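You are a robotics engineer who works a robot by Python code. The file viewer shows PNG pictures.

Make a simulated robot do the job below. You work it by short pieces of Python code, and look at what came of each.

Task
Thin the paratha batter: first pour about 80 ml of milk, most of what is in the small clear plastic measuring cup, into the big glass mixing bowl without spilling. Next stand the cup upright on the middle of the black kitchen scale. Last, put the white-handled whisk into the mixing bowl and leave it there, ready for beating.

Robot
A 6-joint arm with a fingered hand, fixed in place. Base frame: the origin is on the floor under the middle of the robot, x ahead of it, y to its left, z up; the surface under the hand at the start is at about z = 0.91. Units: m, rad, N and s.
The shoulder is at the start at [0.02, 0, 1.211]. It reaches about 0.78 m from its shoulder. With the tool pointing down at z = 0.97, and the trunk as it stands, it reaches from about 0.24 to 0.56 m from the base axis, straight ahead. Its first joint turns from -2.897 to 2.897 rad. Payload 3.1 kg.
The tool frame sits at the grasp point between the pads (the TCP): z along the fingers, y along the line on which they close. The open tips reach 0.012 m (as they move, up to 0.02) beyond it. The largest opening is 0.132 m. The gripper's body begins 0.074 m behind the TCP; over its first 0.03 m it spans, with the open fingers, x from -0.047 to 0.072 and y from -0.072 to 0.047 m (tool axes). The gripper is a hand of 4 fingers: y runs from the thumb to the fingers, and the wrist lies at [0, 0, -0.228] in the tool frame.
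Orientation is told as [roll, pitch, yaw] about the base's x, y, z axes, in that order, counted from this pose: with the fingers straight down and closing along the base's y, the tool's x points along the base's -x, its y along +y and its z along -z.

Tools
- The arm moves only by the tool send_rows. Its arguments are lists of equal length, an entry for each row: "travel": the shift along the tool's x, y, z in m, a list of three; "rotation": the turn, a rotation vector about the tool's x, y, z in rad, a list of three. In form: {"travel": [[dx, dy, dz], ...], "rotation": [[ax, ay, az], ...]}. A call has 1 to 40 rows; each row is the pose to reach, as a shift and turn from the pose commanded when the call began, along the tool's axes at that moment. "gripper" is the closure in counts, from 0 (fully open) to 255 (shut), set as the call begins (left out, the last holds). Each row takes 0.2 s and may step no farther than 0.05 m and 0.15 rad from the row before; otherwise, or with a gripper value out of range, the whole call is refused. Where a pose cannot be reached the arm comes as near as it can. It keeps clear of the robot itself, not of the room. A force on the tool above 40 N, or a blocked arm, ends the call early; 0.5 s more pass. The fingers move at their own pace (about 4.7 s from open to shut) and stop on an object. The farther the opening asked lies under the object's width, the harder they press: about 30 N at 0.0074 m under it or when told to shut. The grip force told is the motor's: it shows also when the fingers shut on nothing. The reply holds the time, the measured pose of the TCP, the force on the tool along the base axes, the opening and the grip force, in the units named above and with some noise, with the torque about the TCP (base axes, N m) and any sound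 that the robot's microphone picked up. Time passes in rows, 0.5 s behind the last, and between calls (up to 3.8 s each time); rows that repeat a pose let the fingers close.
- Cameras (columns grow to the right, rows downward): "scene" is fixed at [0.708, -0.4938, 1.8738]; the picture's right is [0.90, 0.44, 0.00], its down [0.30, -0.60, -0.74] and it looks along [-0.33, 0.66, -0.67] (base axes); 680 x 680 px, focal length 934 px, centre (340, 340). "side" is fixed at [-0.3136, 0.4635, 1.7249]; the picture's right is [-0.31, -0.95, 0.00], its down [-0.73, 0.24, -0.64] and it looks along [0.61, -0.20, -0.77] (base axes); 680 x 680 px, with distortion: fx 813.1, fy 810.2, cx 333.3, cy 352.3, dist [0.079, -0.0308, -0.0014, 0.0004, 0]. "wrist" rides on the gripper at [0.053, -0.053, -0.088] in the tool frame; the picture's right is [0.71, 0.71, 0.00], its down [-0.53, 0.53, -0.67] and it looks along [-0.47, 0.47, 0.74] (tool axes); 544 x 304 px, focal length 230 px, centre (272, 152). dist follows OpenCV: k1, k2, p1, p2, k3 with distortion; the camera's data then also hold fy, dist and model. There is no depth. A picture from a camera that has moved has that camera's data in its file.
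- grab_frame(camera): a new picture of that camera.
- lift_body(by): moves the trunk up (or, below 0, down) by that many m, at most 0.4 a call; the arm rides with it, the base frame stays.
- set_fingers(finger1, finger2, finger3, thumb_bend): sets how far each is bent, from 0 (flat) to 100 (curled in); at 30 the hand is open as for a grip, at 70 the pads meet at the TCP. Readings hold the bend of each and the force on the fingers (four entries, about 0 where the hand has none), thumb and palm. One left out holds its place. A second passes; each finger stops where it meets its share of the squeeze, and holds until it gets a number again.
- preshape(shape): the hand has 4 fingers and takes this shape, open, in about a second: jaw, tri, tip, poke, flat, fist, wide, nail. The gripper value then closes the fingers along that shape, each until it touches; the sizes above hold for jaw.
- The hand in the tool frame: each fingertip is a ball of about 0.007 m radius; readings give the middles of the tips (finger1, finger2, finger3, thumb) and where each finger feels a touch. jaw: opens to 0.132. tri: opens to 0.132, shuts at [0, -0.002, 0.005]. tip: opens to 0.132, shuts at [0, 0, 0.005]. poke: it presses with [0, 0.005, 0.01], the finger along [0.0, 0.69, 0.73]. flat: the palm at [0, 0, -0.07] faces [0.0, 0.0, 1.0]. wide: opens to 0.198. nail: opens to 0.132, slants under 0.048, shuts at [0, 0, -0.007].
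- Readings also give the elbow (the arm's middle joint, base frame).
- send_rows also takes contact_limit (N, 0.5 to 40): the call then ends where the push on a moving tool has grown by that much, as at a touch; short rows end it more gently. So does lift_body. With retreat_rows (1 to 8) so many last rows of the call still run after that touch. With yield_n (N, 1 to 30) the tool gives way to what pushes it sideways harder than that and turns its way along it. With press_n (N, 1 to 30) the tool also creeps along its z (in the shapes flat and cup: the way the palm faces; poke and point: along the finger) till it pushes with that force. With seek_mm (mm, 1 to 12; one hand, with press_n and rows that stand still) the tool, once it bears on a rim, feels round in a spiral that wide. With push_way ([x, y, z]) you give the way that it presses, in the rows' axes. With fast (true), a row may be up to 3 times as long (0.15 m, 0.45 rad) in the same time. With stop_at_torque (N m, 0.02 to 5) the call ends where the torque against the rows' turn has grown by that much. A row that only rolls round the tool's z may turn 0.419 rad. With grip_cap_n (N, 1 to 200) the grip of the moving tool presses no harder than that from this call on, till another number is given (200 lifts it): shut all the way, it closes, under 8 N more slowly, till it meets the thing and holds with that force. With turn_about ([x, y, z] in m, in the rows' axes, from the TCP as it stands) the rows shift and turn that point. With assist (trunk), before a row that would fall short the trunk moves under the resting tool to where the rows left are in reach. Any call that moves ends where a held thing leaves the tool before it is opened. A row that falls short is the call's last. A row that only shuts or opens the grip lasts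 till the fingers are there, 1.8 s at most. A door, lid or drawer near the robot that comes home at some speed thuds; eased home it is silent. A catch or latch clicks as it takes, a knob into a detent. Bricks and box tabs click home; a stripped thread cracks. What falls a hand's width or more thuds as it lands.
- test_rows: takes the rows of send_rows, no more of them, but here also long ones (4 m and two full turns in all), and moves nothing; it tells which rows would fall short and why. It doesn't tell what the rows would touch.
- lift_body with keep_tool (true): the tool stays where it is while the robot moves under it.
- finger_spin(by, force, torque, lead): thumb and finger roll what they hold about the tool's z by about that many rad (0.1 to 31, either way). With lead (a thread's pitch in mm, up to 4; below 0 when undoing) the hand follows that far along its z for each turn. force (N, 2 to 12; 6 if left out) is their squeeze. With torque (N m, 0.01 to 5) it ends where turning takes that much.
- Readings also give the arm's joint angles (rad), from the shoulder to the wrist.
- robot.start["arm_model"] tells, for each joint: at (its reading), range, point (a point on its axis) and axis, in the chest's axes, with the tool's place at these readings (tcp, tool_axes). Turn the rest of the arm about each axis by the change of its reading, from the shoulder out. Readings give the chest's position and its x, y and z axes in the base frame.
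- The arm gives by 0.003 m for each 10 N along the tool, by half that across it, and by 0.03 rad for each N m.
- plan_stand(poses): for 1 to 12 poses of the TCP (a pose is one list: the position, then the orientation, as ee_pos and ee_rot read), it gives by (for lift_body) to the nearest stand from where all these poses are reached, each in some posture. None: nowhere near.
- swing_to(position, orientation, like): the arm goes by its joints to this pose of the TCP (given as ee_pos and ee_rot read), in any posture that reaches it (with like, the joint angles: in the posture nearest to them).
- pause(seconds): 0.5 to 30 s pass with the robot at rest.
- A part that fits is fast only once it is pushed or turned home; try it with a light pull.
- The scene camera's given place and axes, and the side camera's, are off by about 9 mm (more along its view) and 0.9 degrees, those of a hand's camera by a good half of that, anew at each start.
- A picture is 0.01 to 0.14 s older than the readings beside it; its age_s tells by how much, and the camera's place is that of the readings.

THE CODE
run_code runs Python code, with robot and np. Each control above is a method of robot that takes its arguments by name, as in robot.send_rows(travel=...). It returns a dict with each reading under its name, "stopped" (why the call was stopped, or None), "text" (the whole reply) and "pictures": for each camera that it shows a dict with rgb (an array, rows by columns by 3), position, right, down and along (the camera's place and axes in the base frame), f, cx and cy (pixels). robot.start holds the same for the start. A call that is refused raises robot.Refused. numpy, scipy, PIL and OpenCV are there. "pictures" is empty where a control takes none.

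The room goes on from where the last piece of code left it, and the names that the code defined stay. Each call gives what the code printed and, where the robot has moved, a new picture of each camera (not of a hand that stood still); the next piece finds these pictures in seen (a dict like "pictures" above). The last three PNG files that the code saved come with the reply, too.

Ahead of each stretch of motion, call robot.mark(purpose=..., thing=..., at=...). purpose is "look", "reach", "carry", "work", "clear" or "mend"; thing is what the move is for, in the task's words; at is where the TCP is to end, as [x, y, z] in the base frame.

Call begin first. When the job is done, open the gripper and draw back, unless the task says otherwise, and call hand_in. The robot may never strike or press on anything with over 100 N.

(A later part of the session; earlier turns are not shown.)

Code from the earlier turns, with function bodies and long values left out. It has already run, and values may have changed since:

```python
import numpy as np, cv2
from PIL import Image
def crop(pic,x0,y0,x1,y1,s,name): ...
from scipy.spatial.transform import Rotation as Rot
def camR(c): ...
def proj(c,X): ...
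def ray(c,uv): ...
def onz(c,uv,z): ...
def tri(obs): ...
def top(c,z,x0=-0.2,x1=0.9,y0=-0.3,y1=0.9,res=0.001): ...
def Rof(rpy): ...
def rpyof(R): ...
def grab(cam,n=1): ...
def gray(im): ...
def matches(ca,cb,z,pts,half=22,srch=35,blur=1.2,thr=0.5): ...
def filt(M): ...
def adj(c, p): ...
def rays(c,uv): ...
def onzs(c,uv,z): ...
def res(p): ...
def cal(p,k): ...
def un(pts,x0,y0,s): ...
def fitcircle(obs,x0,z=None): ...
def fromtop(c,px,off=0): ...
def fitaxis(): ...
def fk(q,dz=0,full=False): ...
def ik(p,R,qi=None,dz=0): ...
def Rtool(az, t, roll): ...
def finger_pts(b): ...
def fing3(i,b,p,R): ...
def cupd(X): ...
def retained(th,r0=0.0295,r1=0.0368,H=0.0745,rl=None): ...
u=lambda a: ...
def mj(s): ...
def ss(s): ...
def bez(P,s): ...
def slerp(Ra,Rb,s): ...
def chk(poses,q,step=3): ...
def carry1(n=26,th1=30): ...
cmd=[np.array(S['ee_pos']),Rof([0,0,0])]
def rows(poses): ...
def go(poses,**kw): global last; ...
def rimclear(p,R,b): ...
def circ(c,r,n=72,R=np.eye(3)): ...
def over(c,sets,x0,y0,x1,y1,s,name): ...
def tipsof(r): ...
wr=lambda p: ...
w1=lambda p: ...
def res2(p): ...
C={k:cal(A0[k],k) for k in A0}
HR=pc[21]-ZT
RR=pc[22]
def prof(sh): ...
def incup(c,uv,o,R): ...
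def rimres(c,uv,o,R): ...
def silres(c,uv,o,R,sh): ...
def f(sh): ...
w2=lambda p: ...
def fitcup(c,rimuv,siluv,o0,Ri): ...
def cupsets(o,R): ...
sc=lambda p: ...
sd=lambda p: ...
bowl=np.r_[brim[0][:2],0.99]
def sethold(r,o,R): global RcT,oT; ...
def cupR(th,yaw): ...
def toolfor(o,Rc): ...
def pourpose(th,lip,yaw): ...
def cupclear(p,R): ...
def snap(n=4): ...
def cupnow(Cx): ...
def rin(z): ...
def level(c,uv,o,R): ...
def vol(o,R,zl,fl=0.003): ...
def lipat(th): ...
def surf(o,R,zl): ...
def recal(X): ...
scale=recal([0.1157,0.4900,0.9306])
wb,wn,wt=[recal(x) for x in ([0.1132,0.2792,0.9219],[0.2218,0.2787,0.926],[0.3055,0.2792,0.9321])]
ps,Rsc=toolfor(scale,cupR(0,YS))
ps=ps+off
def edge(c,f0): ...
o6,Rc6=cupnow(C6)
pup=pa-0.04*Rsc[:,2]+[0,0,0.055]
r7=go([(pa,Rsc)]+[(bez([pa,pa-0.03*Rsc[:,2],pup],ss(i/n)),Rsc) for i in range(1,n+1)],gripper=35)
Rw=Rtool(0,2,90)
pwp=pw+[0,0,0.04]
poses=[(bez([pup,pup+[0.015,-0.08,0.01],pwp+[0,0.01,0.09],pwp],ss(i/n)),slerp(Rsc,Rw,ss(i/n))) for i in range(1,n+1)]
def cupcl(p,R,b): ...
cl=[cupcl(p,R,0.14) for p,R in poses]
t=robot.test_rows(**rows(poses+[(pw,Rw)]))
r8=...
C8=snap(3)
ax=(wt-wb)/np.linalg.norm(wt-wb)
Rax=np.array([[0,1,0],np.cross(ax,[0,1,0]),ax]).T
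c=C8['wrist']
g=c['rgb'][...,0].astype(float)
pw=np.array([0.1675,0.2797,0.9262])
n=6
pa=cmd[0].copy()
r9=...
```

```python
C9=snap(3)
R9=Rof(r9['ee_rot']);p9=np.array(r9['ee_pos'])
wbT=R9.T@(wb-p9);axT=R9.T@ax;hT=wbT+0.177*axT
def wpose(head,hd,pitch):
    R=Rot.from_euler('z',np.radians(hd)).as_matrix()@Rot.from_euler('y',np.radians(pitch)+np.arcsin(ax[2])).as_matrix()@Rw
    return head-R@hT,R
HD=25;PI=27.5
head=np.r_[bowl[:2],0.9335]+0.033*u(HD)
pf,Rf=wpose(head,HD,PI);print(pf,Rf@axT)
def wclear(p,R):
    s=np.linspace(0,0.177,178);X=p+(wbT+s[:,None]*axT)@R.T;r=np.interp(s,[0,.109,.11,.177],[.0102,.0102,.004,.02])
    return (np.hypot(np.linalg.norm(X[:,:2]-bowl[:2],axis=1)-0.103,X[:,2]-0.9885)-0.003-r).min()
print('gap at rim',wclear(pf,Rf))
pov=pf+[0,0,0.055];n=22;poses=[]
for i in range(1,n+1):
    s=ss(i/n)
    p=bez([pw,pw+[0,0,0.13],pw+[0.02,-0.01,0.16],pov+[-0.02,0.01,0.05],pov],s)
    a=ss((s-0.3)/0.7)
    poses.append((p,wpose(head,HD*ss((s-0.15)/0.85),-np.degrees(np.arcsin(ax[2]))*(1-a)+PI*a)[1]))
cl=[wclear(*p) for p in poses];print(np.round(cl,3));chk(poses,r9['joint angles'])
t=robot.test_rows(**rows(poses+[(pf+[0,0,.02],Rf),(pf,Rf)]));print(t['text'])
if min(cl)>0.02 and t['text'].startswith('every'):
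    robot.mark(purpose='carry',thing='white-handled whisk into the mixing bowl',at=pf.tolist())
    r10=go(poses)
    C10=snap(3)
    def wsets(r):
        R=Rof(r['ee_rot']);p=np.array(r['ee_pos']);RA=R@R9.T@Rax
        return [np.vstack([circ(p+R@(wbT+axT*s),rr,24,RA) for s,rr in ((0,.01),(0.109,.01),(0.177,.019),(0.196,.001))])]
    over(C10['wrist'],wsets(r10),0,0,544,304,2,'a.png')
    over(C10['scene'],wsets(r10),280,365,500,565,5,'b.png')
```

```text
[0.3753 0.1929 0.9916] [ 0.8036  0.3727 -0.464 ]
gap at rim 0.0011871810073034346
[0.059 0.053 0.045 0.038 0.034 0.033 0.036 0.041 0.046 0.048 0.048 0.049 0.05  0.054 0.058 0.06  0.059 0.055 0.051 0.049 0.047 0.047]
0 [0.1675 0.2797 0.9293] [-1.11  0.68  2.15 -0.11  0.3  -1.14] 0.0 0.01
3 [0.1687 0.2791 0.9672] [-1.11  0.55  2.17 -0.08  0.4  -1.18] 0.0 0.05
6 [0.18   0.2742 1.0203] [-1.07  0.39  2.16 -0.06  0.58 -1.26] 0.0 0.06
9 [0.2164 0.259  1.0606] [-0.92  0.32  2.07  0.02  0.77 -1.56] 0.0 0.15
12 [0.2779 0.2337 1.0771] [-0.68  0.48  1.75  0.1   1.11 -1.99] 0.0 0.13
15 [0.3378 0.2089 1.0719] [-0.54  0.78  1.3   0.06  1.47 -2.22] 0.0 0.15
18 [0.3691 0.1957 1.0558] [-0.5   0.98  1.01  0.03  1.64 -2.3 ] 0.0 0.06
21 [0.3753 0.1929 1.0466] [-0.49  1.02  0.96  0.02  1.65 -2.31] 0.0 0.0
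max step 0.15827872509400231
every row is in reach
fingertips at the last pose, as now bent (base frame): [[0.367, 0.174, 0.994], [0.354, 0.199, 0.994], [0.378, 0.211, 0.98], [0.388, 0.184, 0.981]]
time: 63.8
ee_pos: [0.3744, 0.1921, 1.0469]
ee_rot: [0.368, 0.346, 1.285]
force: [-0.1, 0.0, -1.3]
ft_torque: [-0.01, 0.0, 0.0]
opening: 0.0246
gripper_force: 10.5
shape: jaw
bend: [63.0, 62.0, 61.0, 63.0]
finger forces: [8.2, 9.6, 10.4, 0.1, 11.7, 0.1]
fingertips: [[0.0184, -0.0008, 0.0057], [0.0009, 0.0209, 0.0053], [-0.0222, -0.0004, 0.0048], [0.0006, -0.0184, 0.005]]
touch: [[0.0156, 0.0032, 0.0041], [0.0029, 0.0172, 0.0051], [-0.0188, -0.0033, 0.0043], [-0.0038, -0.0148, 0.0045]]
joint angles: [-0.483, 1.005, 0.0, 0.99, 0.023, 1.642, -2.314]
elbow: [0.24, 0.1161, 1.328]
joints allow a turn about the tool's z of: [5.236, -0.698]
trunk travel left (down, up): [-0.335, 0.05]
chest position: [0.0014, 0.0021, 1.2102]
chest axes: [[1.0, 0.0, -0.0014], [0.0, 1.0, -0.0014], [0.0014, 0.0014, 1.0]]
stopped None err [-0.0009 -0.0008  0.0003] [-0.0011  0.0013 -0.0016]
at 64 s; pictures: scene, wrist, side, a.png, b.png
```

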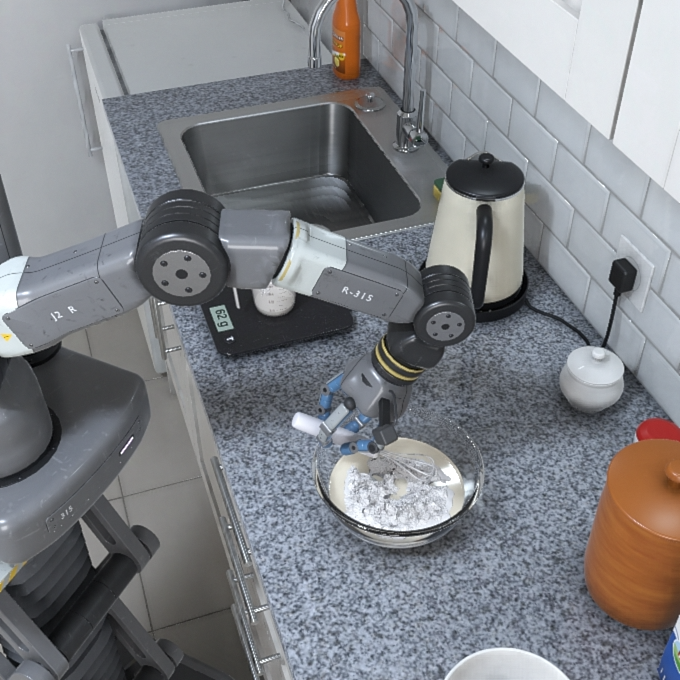

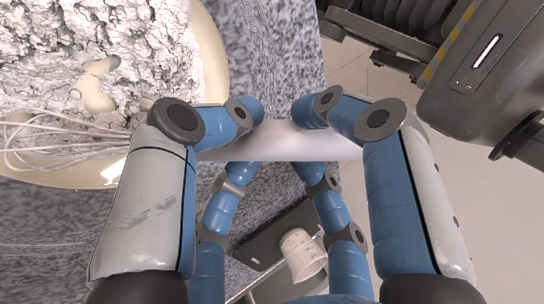

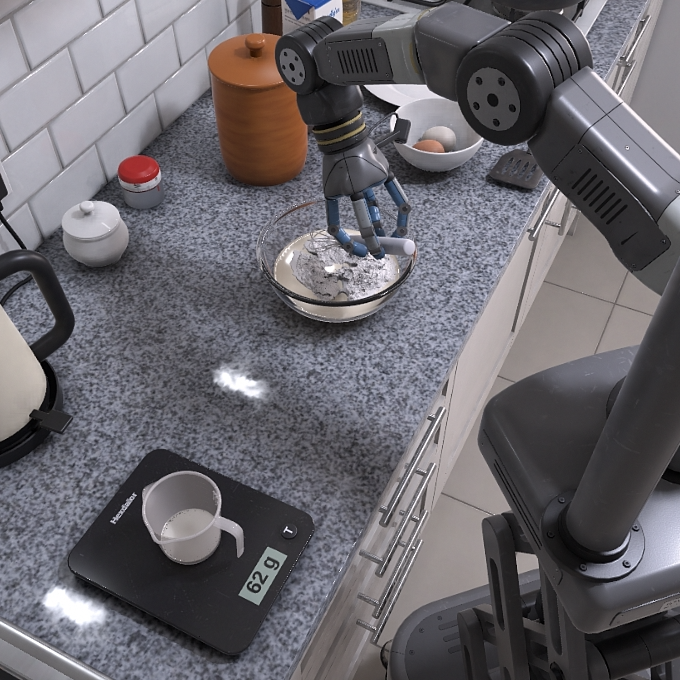

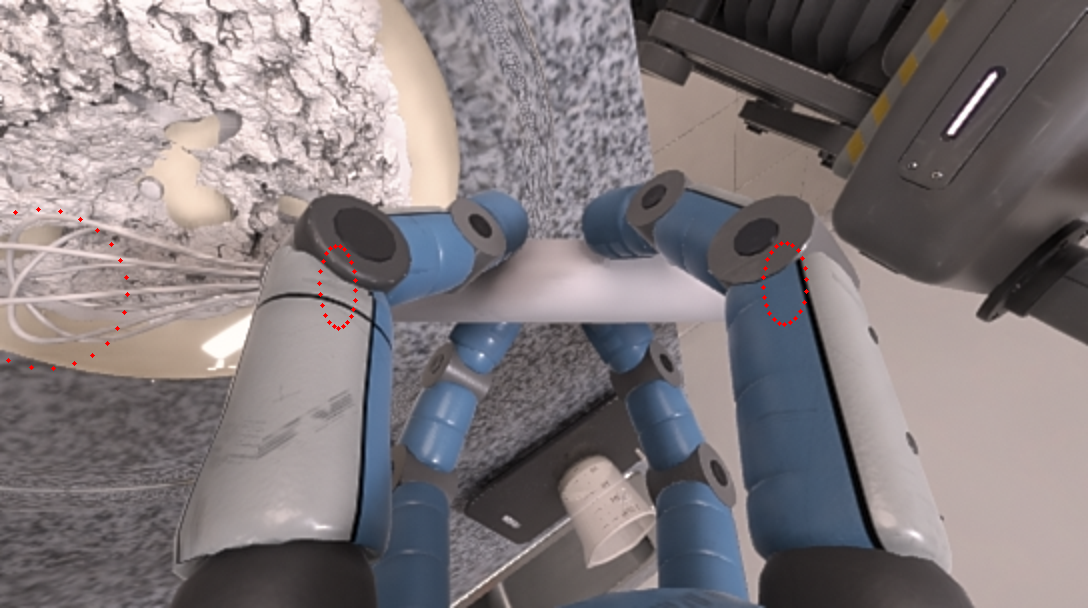

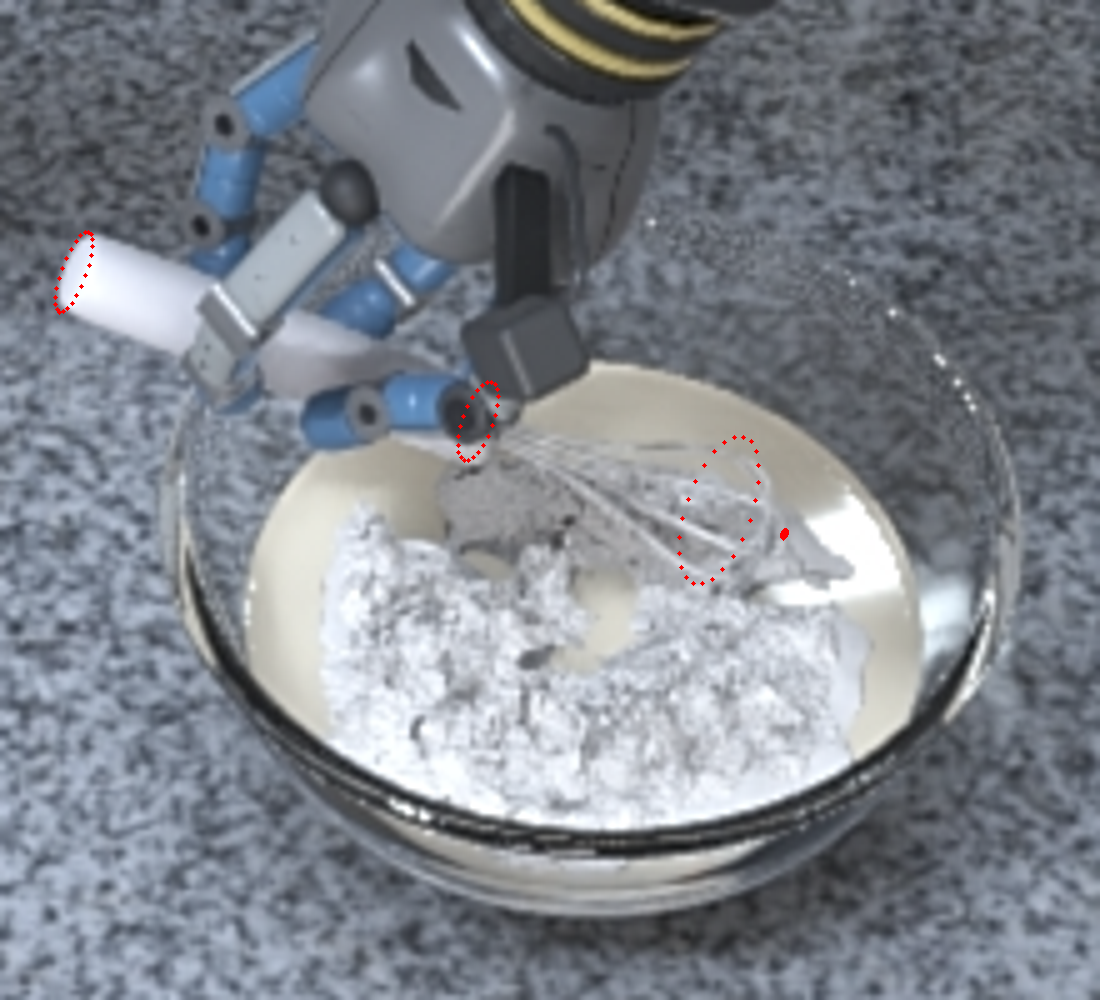

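```python
robot.mark(purpose='carry',thing='white-handled whisk into the mixing bowl',at=pf.tolist())
r11=go([(pf+[0,0,d],Rf) for d in list(np.arange(0.05,0.009,-0.005))+[0.006,0.003,0.001,-0.001,-0.003,-0.005]],contact_limit=1.8)
C11=snap(3)
over(C11['wrist'],[],0,0,544,304,2,'a.png')
over(C11['scene'],wsets(r11),280,365,500,565,5,'b.png')
over(C11['side'],wsets(r11),240,175,440,335,5,'c.png')
print(wclear(np.array(r11['ee_pos']),Rof(r11['ee_rot'])))
```

```text
time: 67.1
ee_pos: [0.3754, 0.1918, 0.9924]
ee_rot: [0.365, 0.343, 1.288]
force: [0.2, 0.2, 0.4]
ft_torque: [0.0, -0.05, 0.0]
opening: 0.0256
gripper_force: 10.0
shape: jaw
bend: [63.0, 62.0, 61.0, 63.0]
finger forces: [8.0, 9.7, 11.2, 0.0, 12.6, 0.0]
fingertips: [[0.0184, -0.0008, 0.0057], [0.0009, 0.0209, 0.0053], [-0.0206, 0.0003, 0.0051], [0.0006, -0.0184, 0.005]]
touch: [[0.0163, 0.0029, 0.0035], [0.0031, 0.0186, 0.0043], [-0.0191, -0.0035, 0.0045], [-0.003, -0.0151, 0.0047]]
joint angles: [-0.483, 1.105, 0.0, 1.004, 0.023, 1.527, -2.316]
elbow: [0.2525, 0.1234, 1.3082]
joints allow a turn about the tool's z of: [5.236, -0.698]
trunk travel left (down, up): [-0.335, 0.05]
chest position: [0.0015, 0.0021, 1.2102]
chest axes: [[1.0, 0.0, -0.0014], [0.0, 1.0, -0.0014], [0.0014, 0.0014, 1.0]]
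stopped in row 14: the force on the tool changed by as much as was asked; the commanded pose now lies on the row's line, as far along as the tool got
stopped stopped in row 14: the force on the tool changed by as much as was asked; the commanded pose now lies on the row's line, as far along as the tool got err [ 0.0001 -0.0011  0.0058] [ 0.0009 -0.0023  0.0024]
0.0017057389685089346
at 67 s; pictures: scene, wrist, side, a.png, b.png, c.png
```

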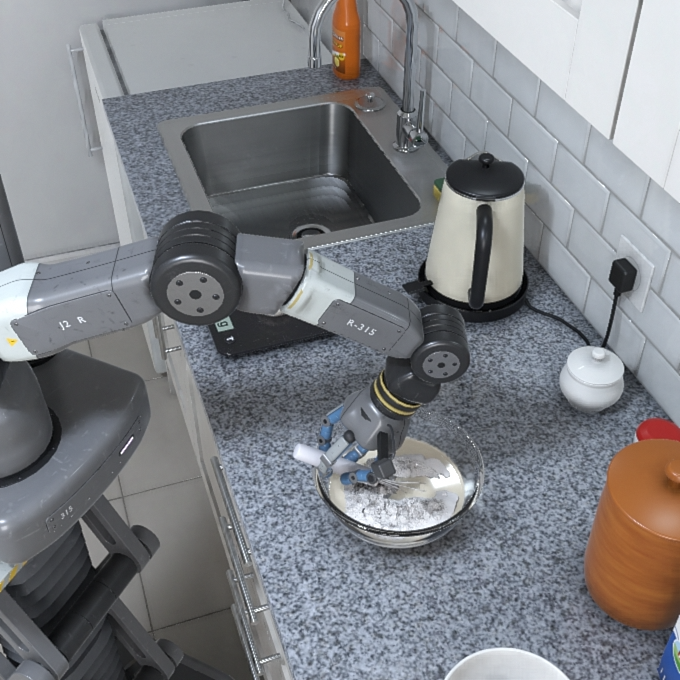

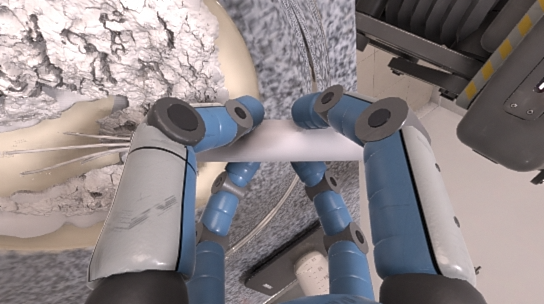

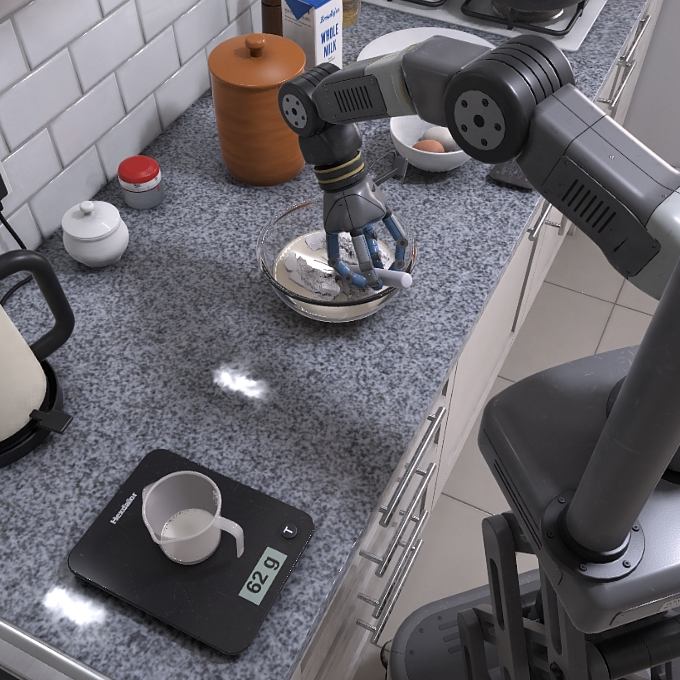

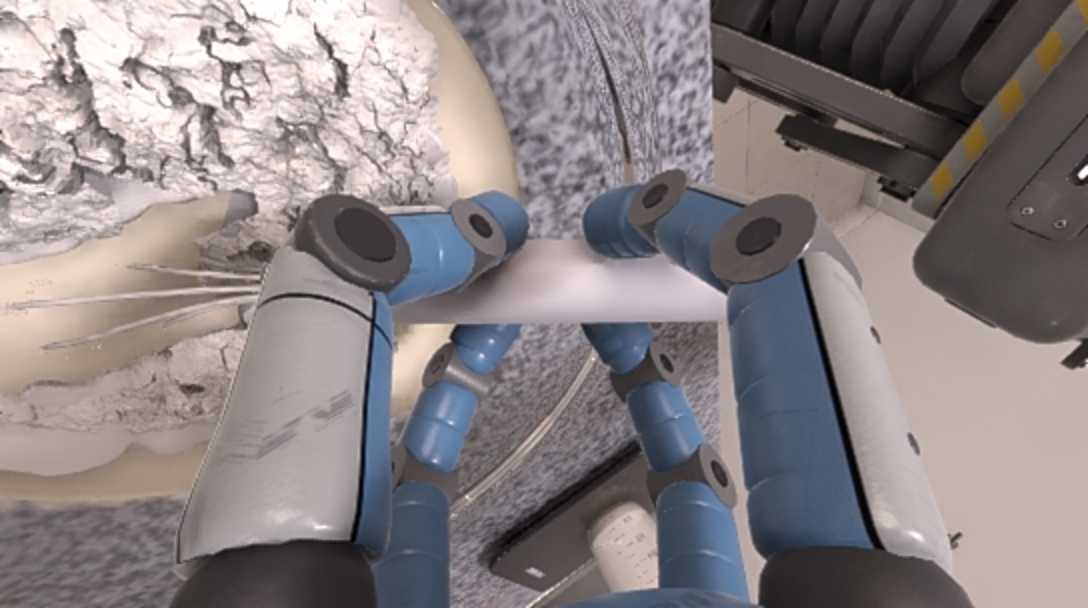

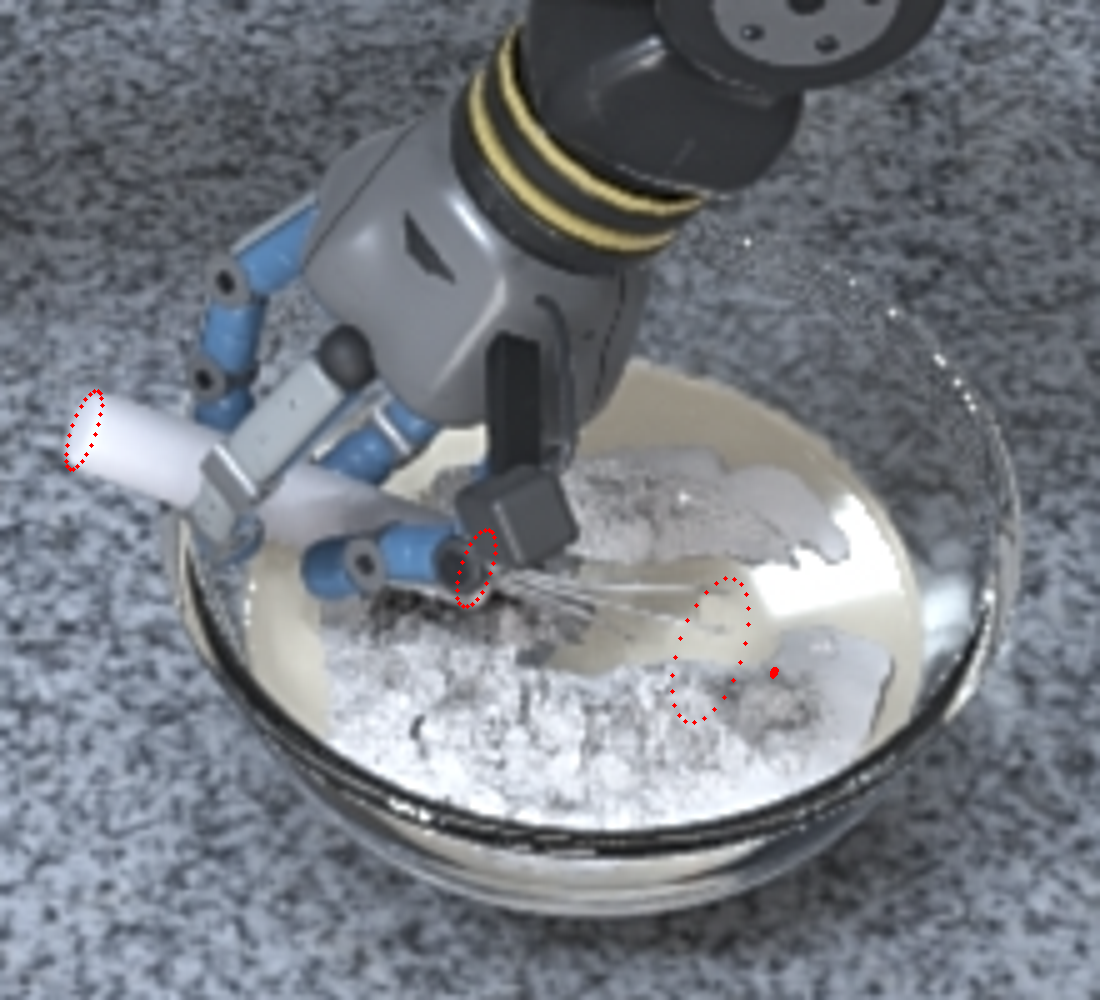

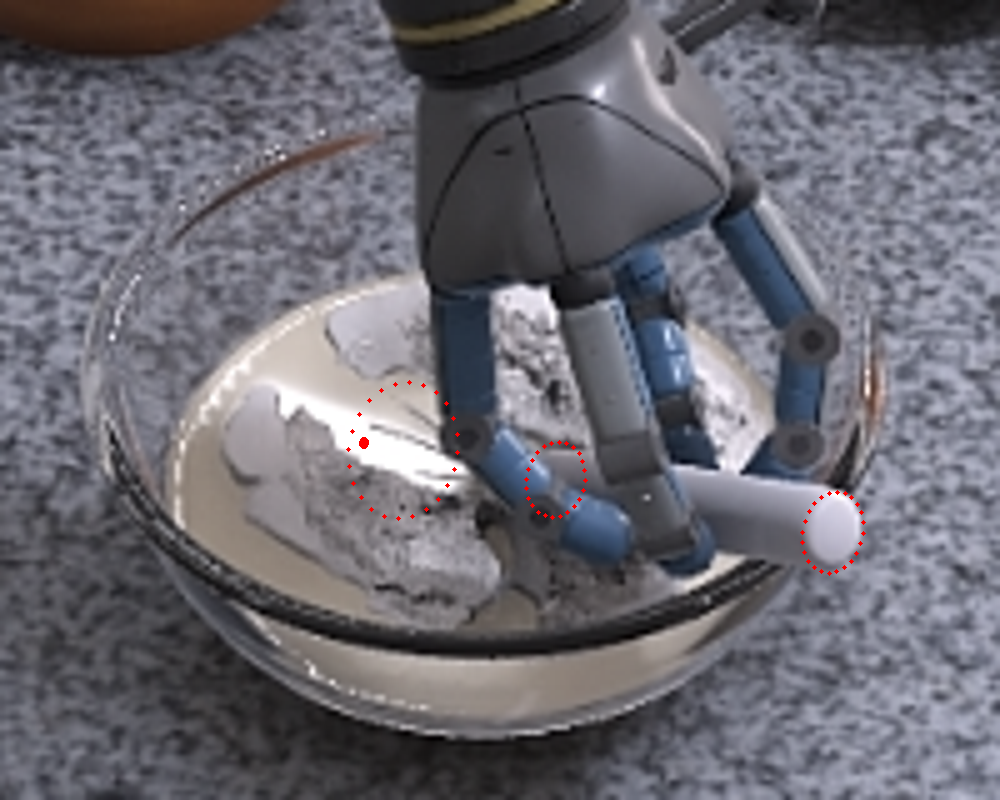

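```python
cmd[0]=np.r_[pf[:2],0.9915];cmd[1]=Rf;pa=cmd[0].copy()
pend=np.array([0.33,0.24,1.19]);Rend=Rtool(25,-5,90)
robot.mark(purpose='clear',thing='white-handled whisk in the mixing bowl',at=pend.tolist())
r12=go([(pa,Rf)],gripper=163)
if max(r12['finger forces'])<1:
    n=14
    r13=go([(bez([pa,pa-0.07*Rf[:,2],pa+[0.01,0.02,0.14],pend],ss(i/n)),slerp(Rf,Rend,ss((i-3)/(n-3)))) for i in range(1,n+1)],gripper=0)
```

```text
time: 68.4
ee_pos: [0.3756, 0.1921, 0.9929]
ee_rot: [0.366, 0.345, 1.288]
force: [0.8, 1.5, 2.0]
mean force: [0.72, 0.37, 1.14]
ft_torque: [-0.01, 0.05, -0.04]
opening: 0.0486
gripper_force: 0.0
shape: jaw
bend: [56.0, 55.0, 55.0, 55.0]
finger forces: [1.3, 1.4, 0.0, 0.0, 0.0, 0.0]
fingertips: [[0.0303, -0.0001, 0.0049], [0.0003, 0.0304, 0.0045], [-0.0308, 0.0003, 0.0047], [0.0001, -0.0304, 0.0056]]
touch: [[0.0296, -0.0032, 0.0135], [-0.0037, 0.0297, 0.0126], -, -]
joint angles: [-0.483, 1.107, 0.0, 0.998, 0.021, 1.532, -2.316]
elbow: [0.2525, 0.1234, 1.3082]
joints allow a turn about the tool's z of: [5.236, -0.698]
trunk travel left (down, up): [-0.335, 0.05]
chest position: [0.0017, 0.0023, 1.2102]
chest axes: [[1.0, 0.0, -0.0015], [0.0, 1.0, -0.0016], [0.0015, 0.0016, 1.0]]
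stopped None err [ 0.0003 -0.0008  0.0014] [-0.0007 -0.0008  0.0021]
at 68 s; pictures: scene, wrist, side
```

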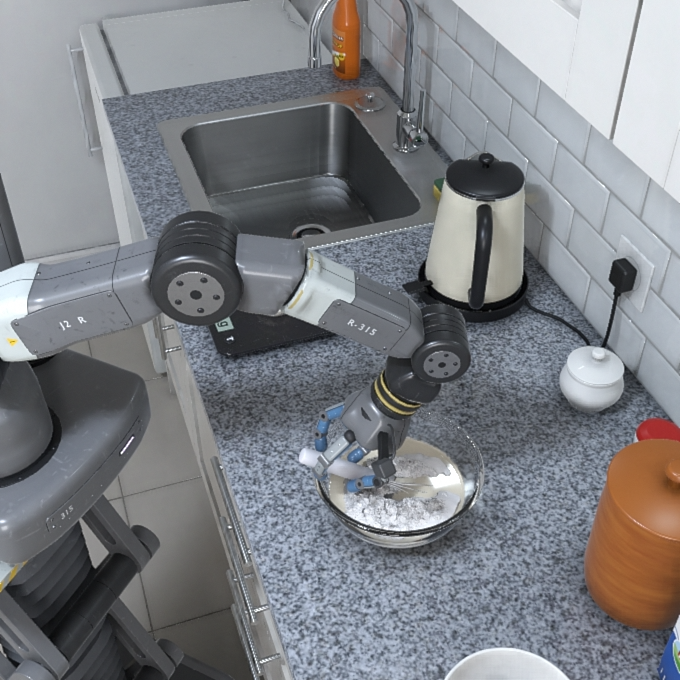

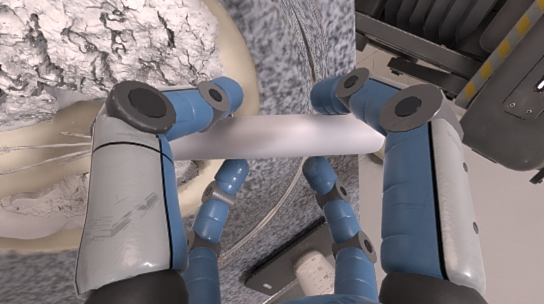

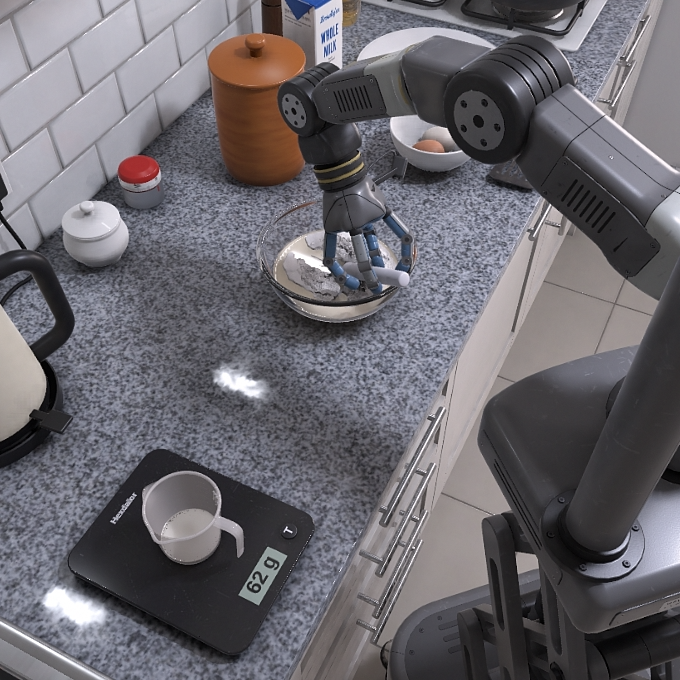

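```python
robot.mark(purpose='clear',thing='white-handled whisk in the mixing bowl',at=pend.tolist())
n=14
r13=go([(bez([pa,pa-0.07*Rf[:,2],pa+[0.01,0.02,0.14],pend],ss(i/n)),slerp(Rf,Rend,ss((i-3)/(n-3)))) for i in range(1,n+1)],gripper=0)
```

```text
time: 71.7
ee_pos: [0.328, 0.2396, 1.1918]
ee_rot: [0.061, 0.065, 1.223]
force: [0.0, -0.6, -1.3]
ft_torque: [0.02, 0.02, -0.04]
opening: 0.132
gripper_force: 0.0
shape: jaw
bend: [30.0, 29.0, 30.0, 30.0]
finger forces: [0.1, 0.0, 0.0, 0.0, 0.0, 0.1]
fingertips: [[0.0735, -0.0001, 0.0048], [0.0003, 0.073, 0.0053], [-0.0732, -0.0002, 0.0053], [0.0002, -0.0731, 0.0047]]
joint angles: [-0.648, 0.398, 0.0, 1.412, 0.017, 1.419, -2.149]
elbow: [0.1291, 0.0845, 1.4526]
joints allow a turn about the tool's z of: [5.061, -0.873]
trunk travel left (down, up): [-0.335, 0.05]
chest position: [0.001, 0.002, 1.2102]
chest axes: [[1.0, 0.0, -0.001], [0.0, 1.0, -0.0014], [0.001, 0.0014, 1.0]]
stopped None err [-0.002  -0.0004  0.0018] [-0.0034  0.0004 -0.0006]
at 72 s; pictures: scene, wrist, side
```

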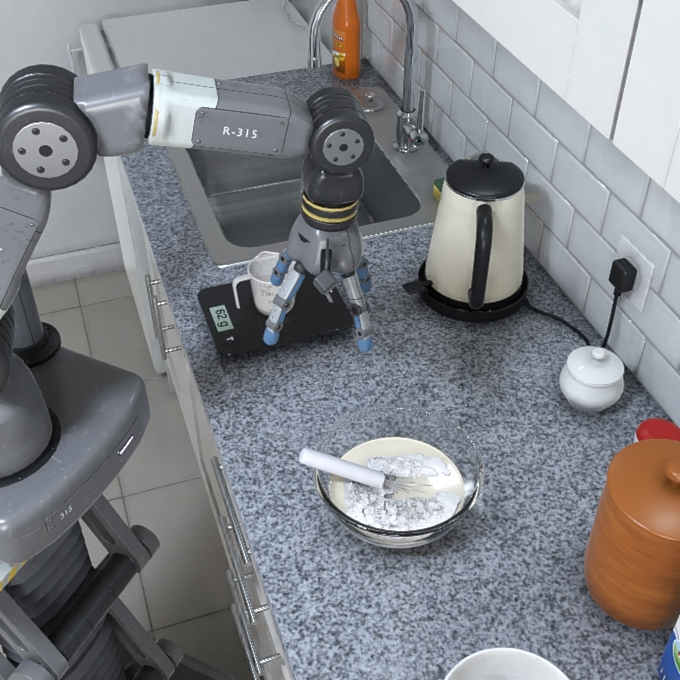

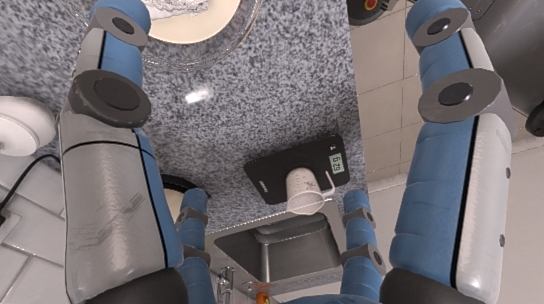

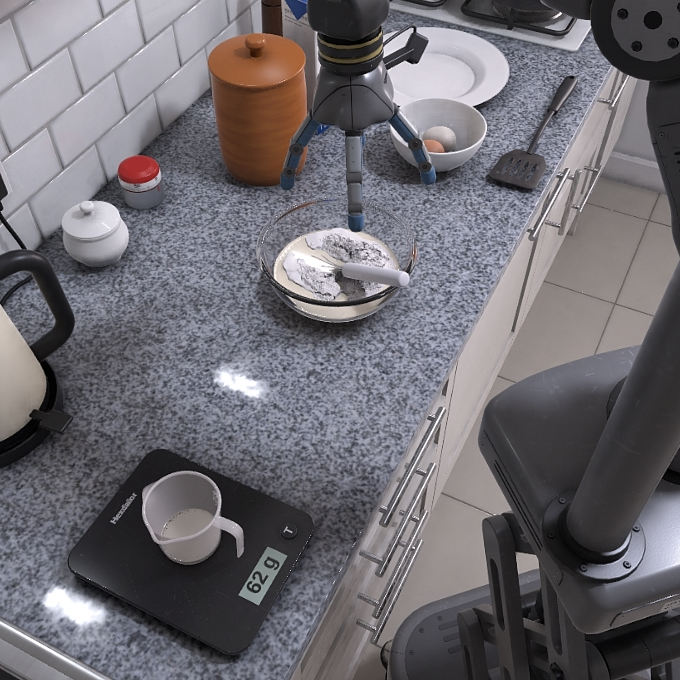

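```python
C13=snap(4)
a=np.array(Image.fromarray(C13['scene']['rgb']).crop((280,385,500,565)).resize((770,630),Image.BICUBIC))
b=np.array(Image.fromarray(C13['side']['rgb']).crop((230,170,450,350)).resize((770,630),Image.BICUBIC))
Image.fromarray(np.hstack([a,b])).save('a.png')
D=[np.clip(128+2*(C13[k]['rgb'].astype(int)-C[k]['rgb']),0,255).astype(np.uint8) for k in ('scene','side')]
Image.fromarray(np.hstack(D)).save('b.png')
over(C13['side'],[[scale],circ(scale+[0,0,HR],RR)],50,430,330,670,3.5,'c.png')
```

```text
at 72 s; pictures: a.png, b.png, c.png
```

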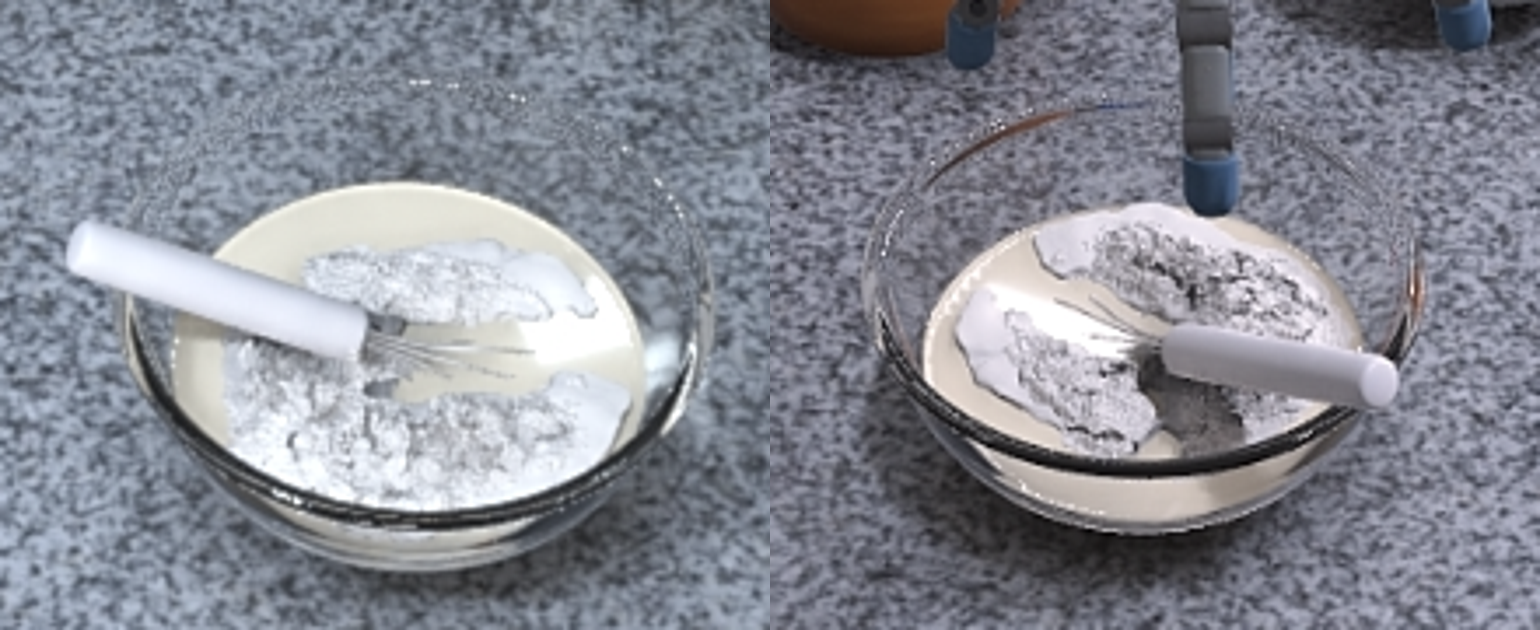

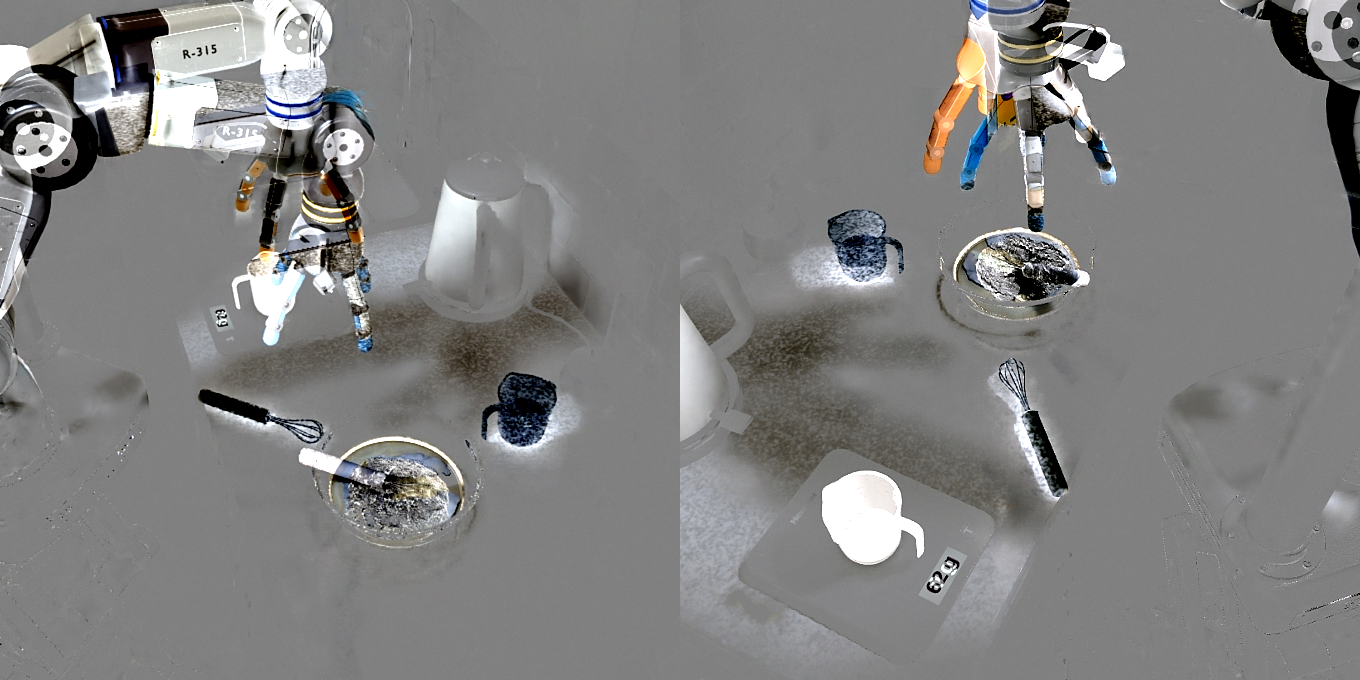

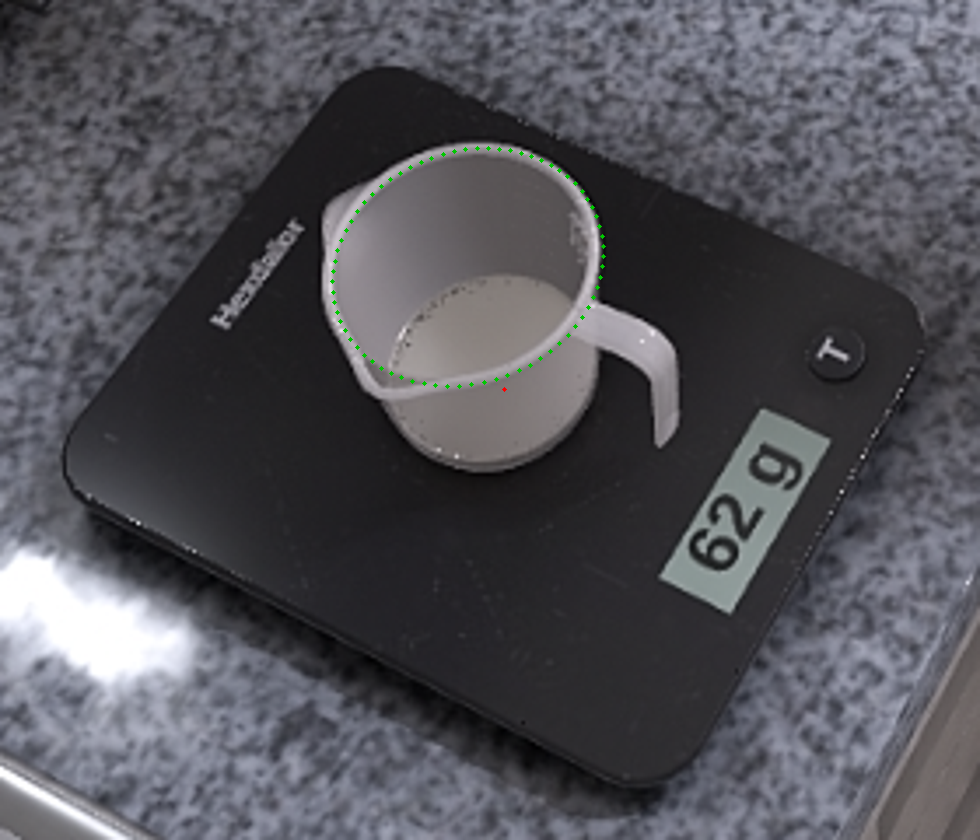

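Request:
hand_in()

```text
Handed in.
```

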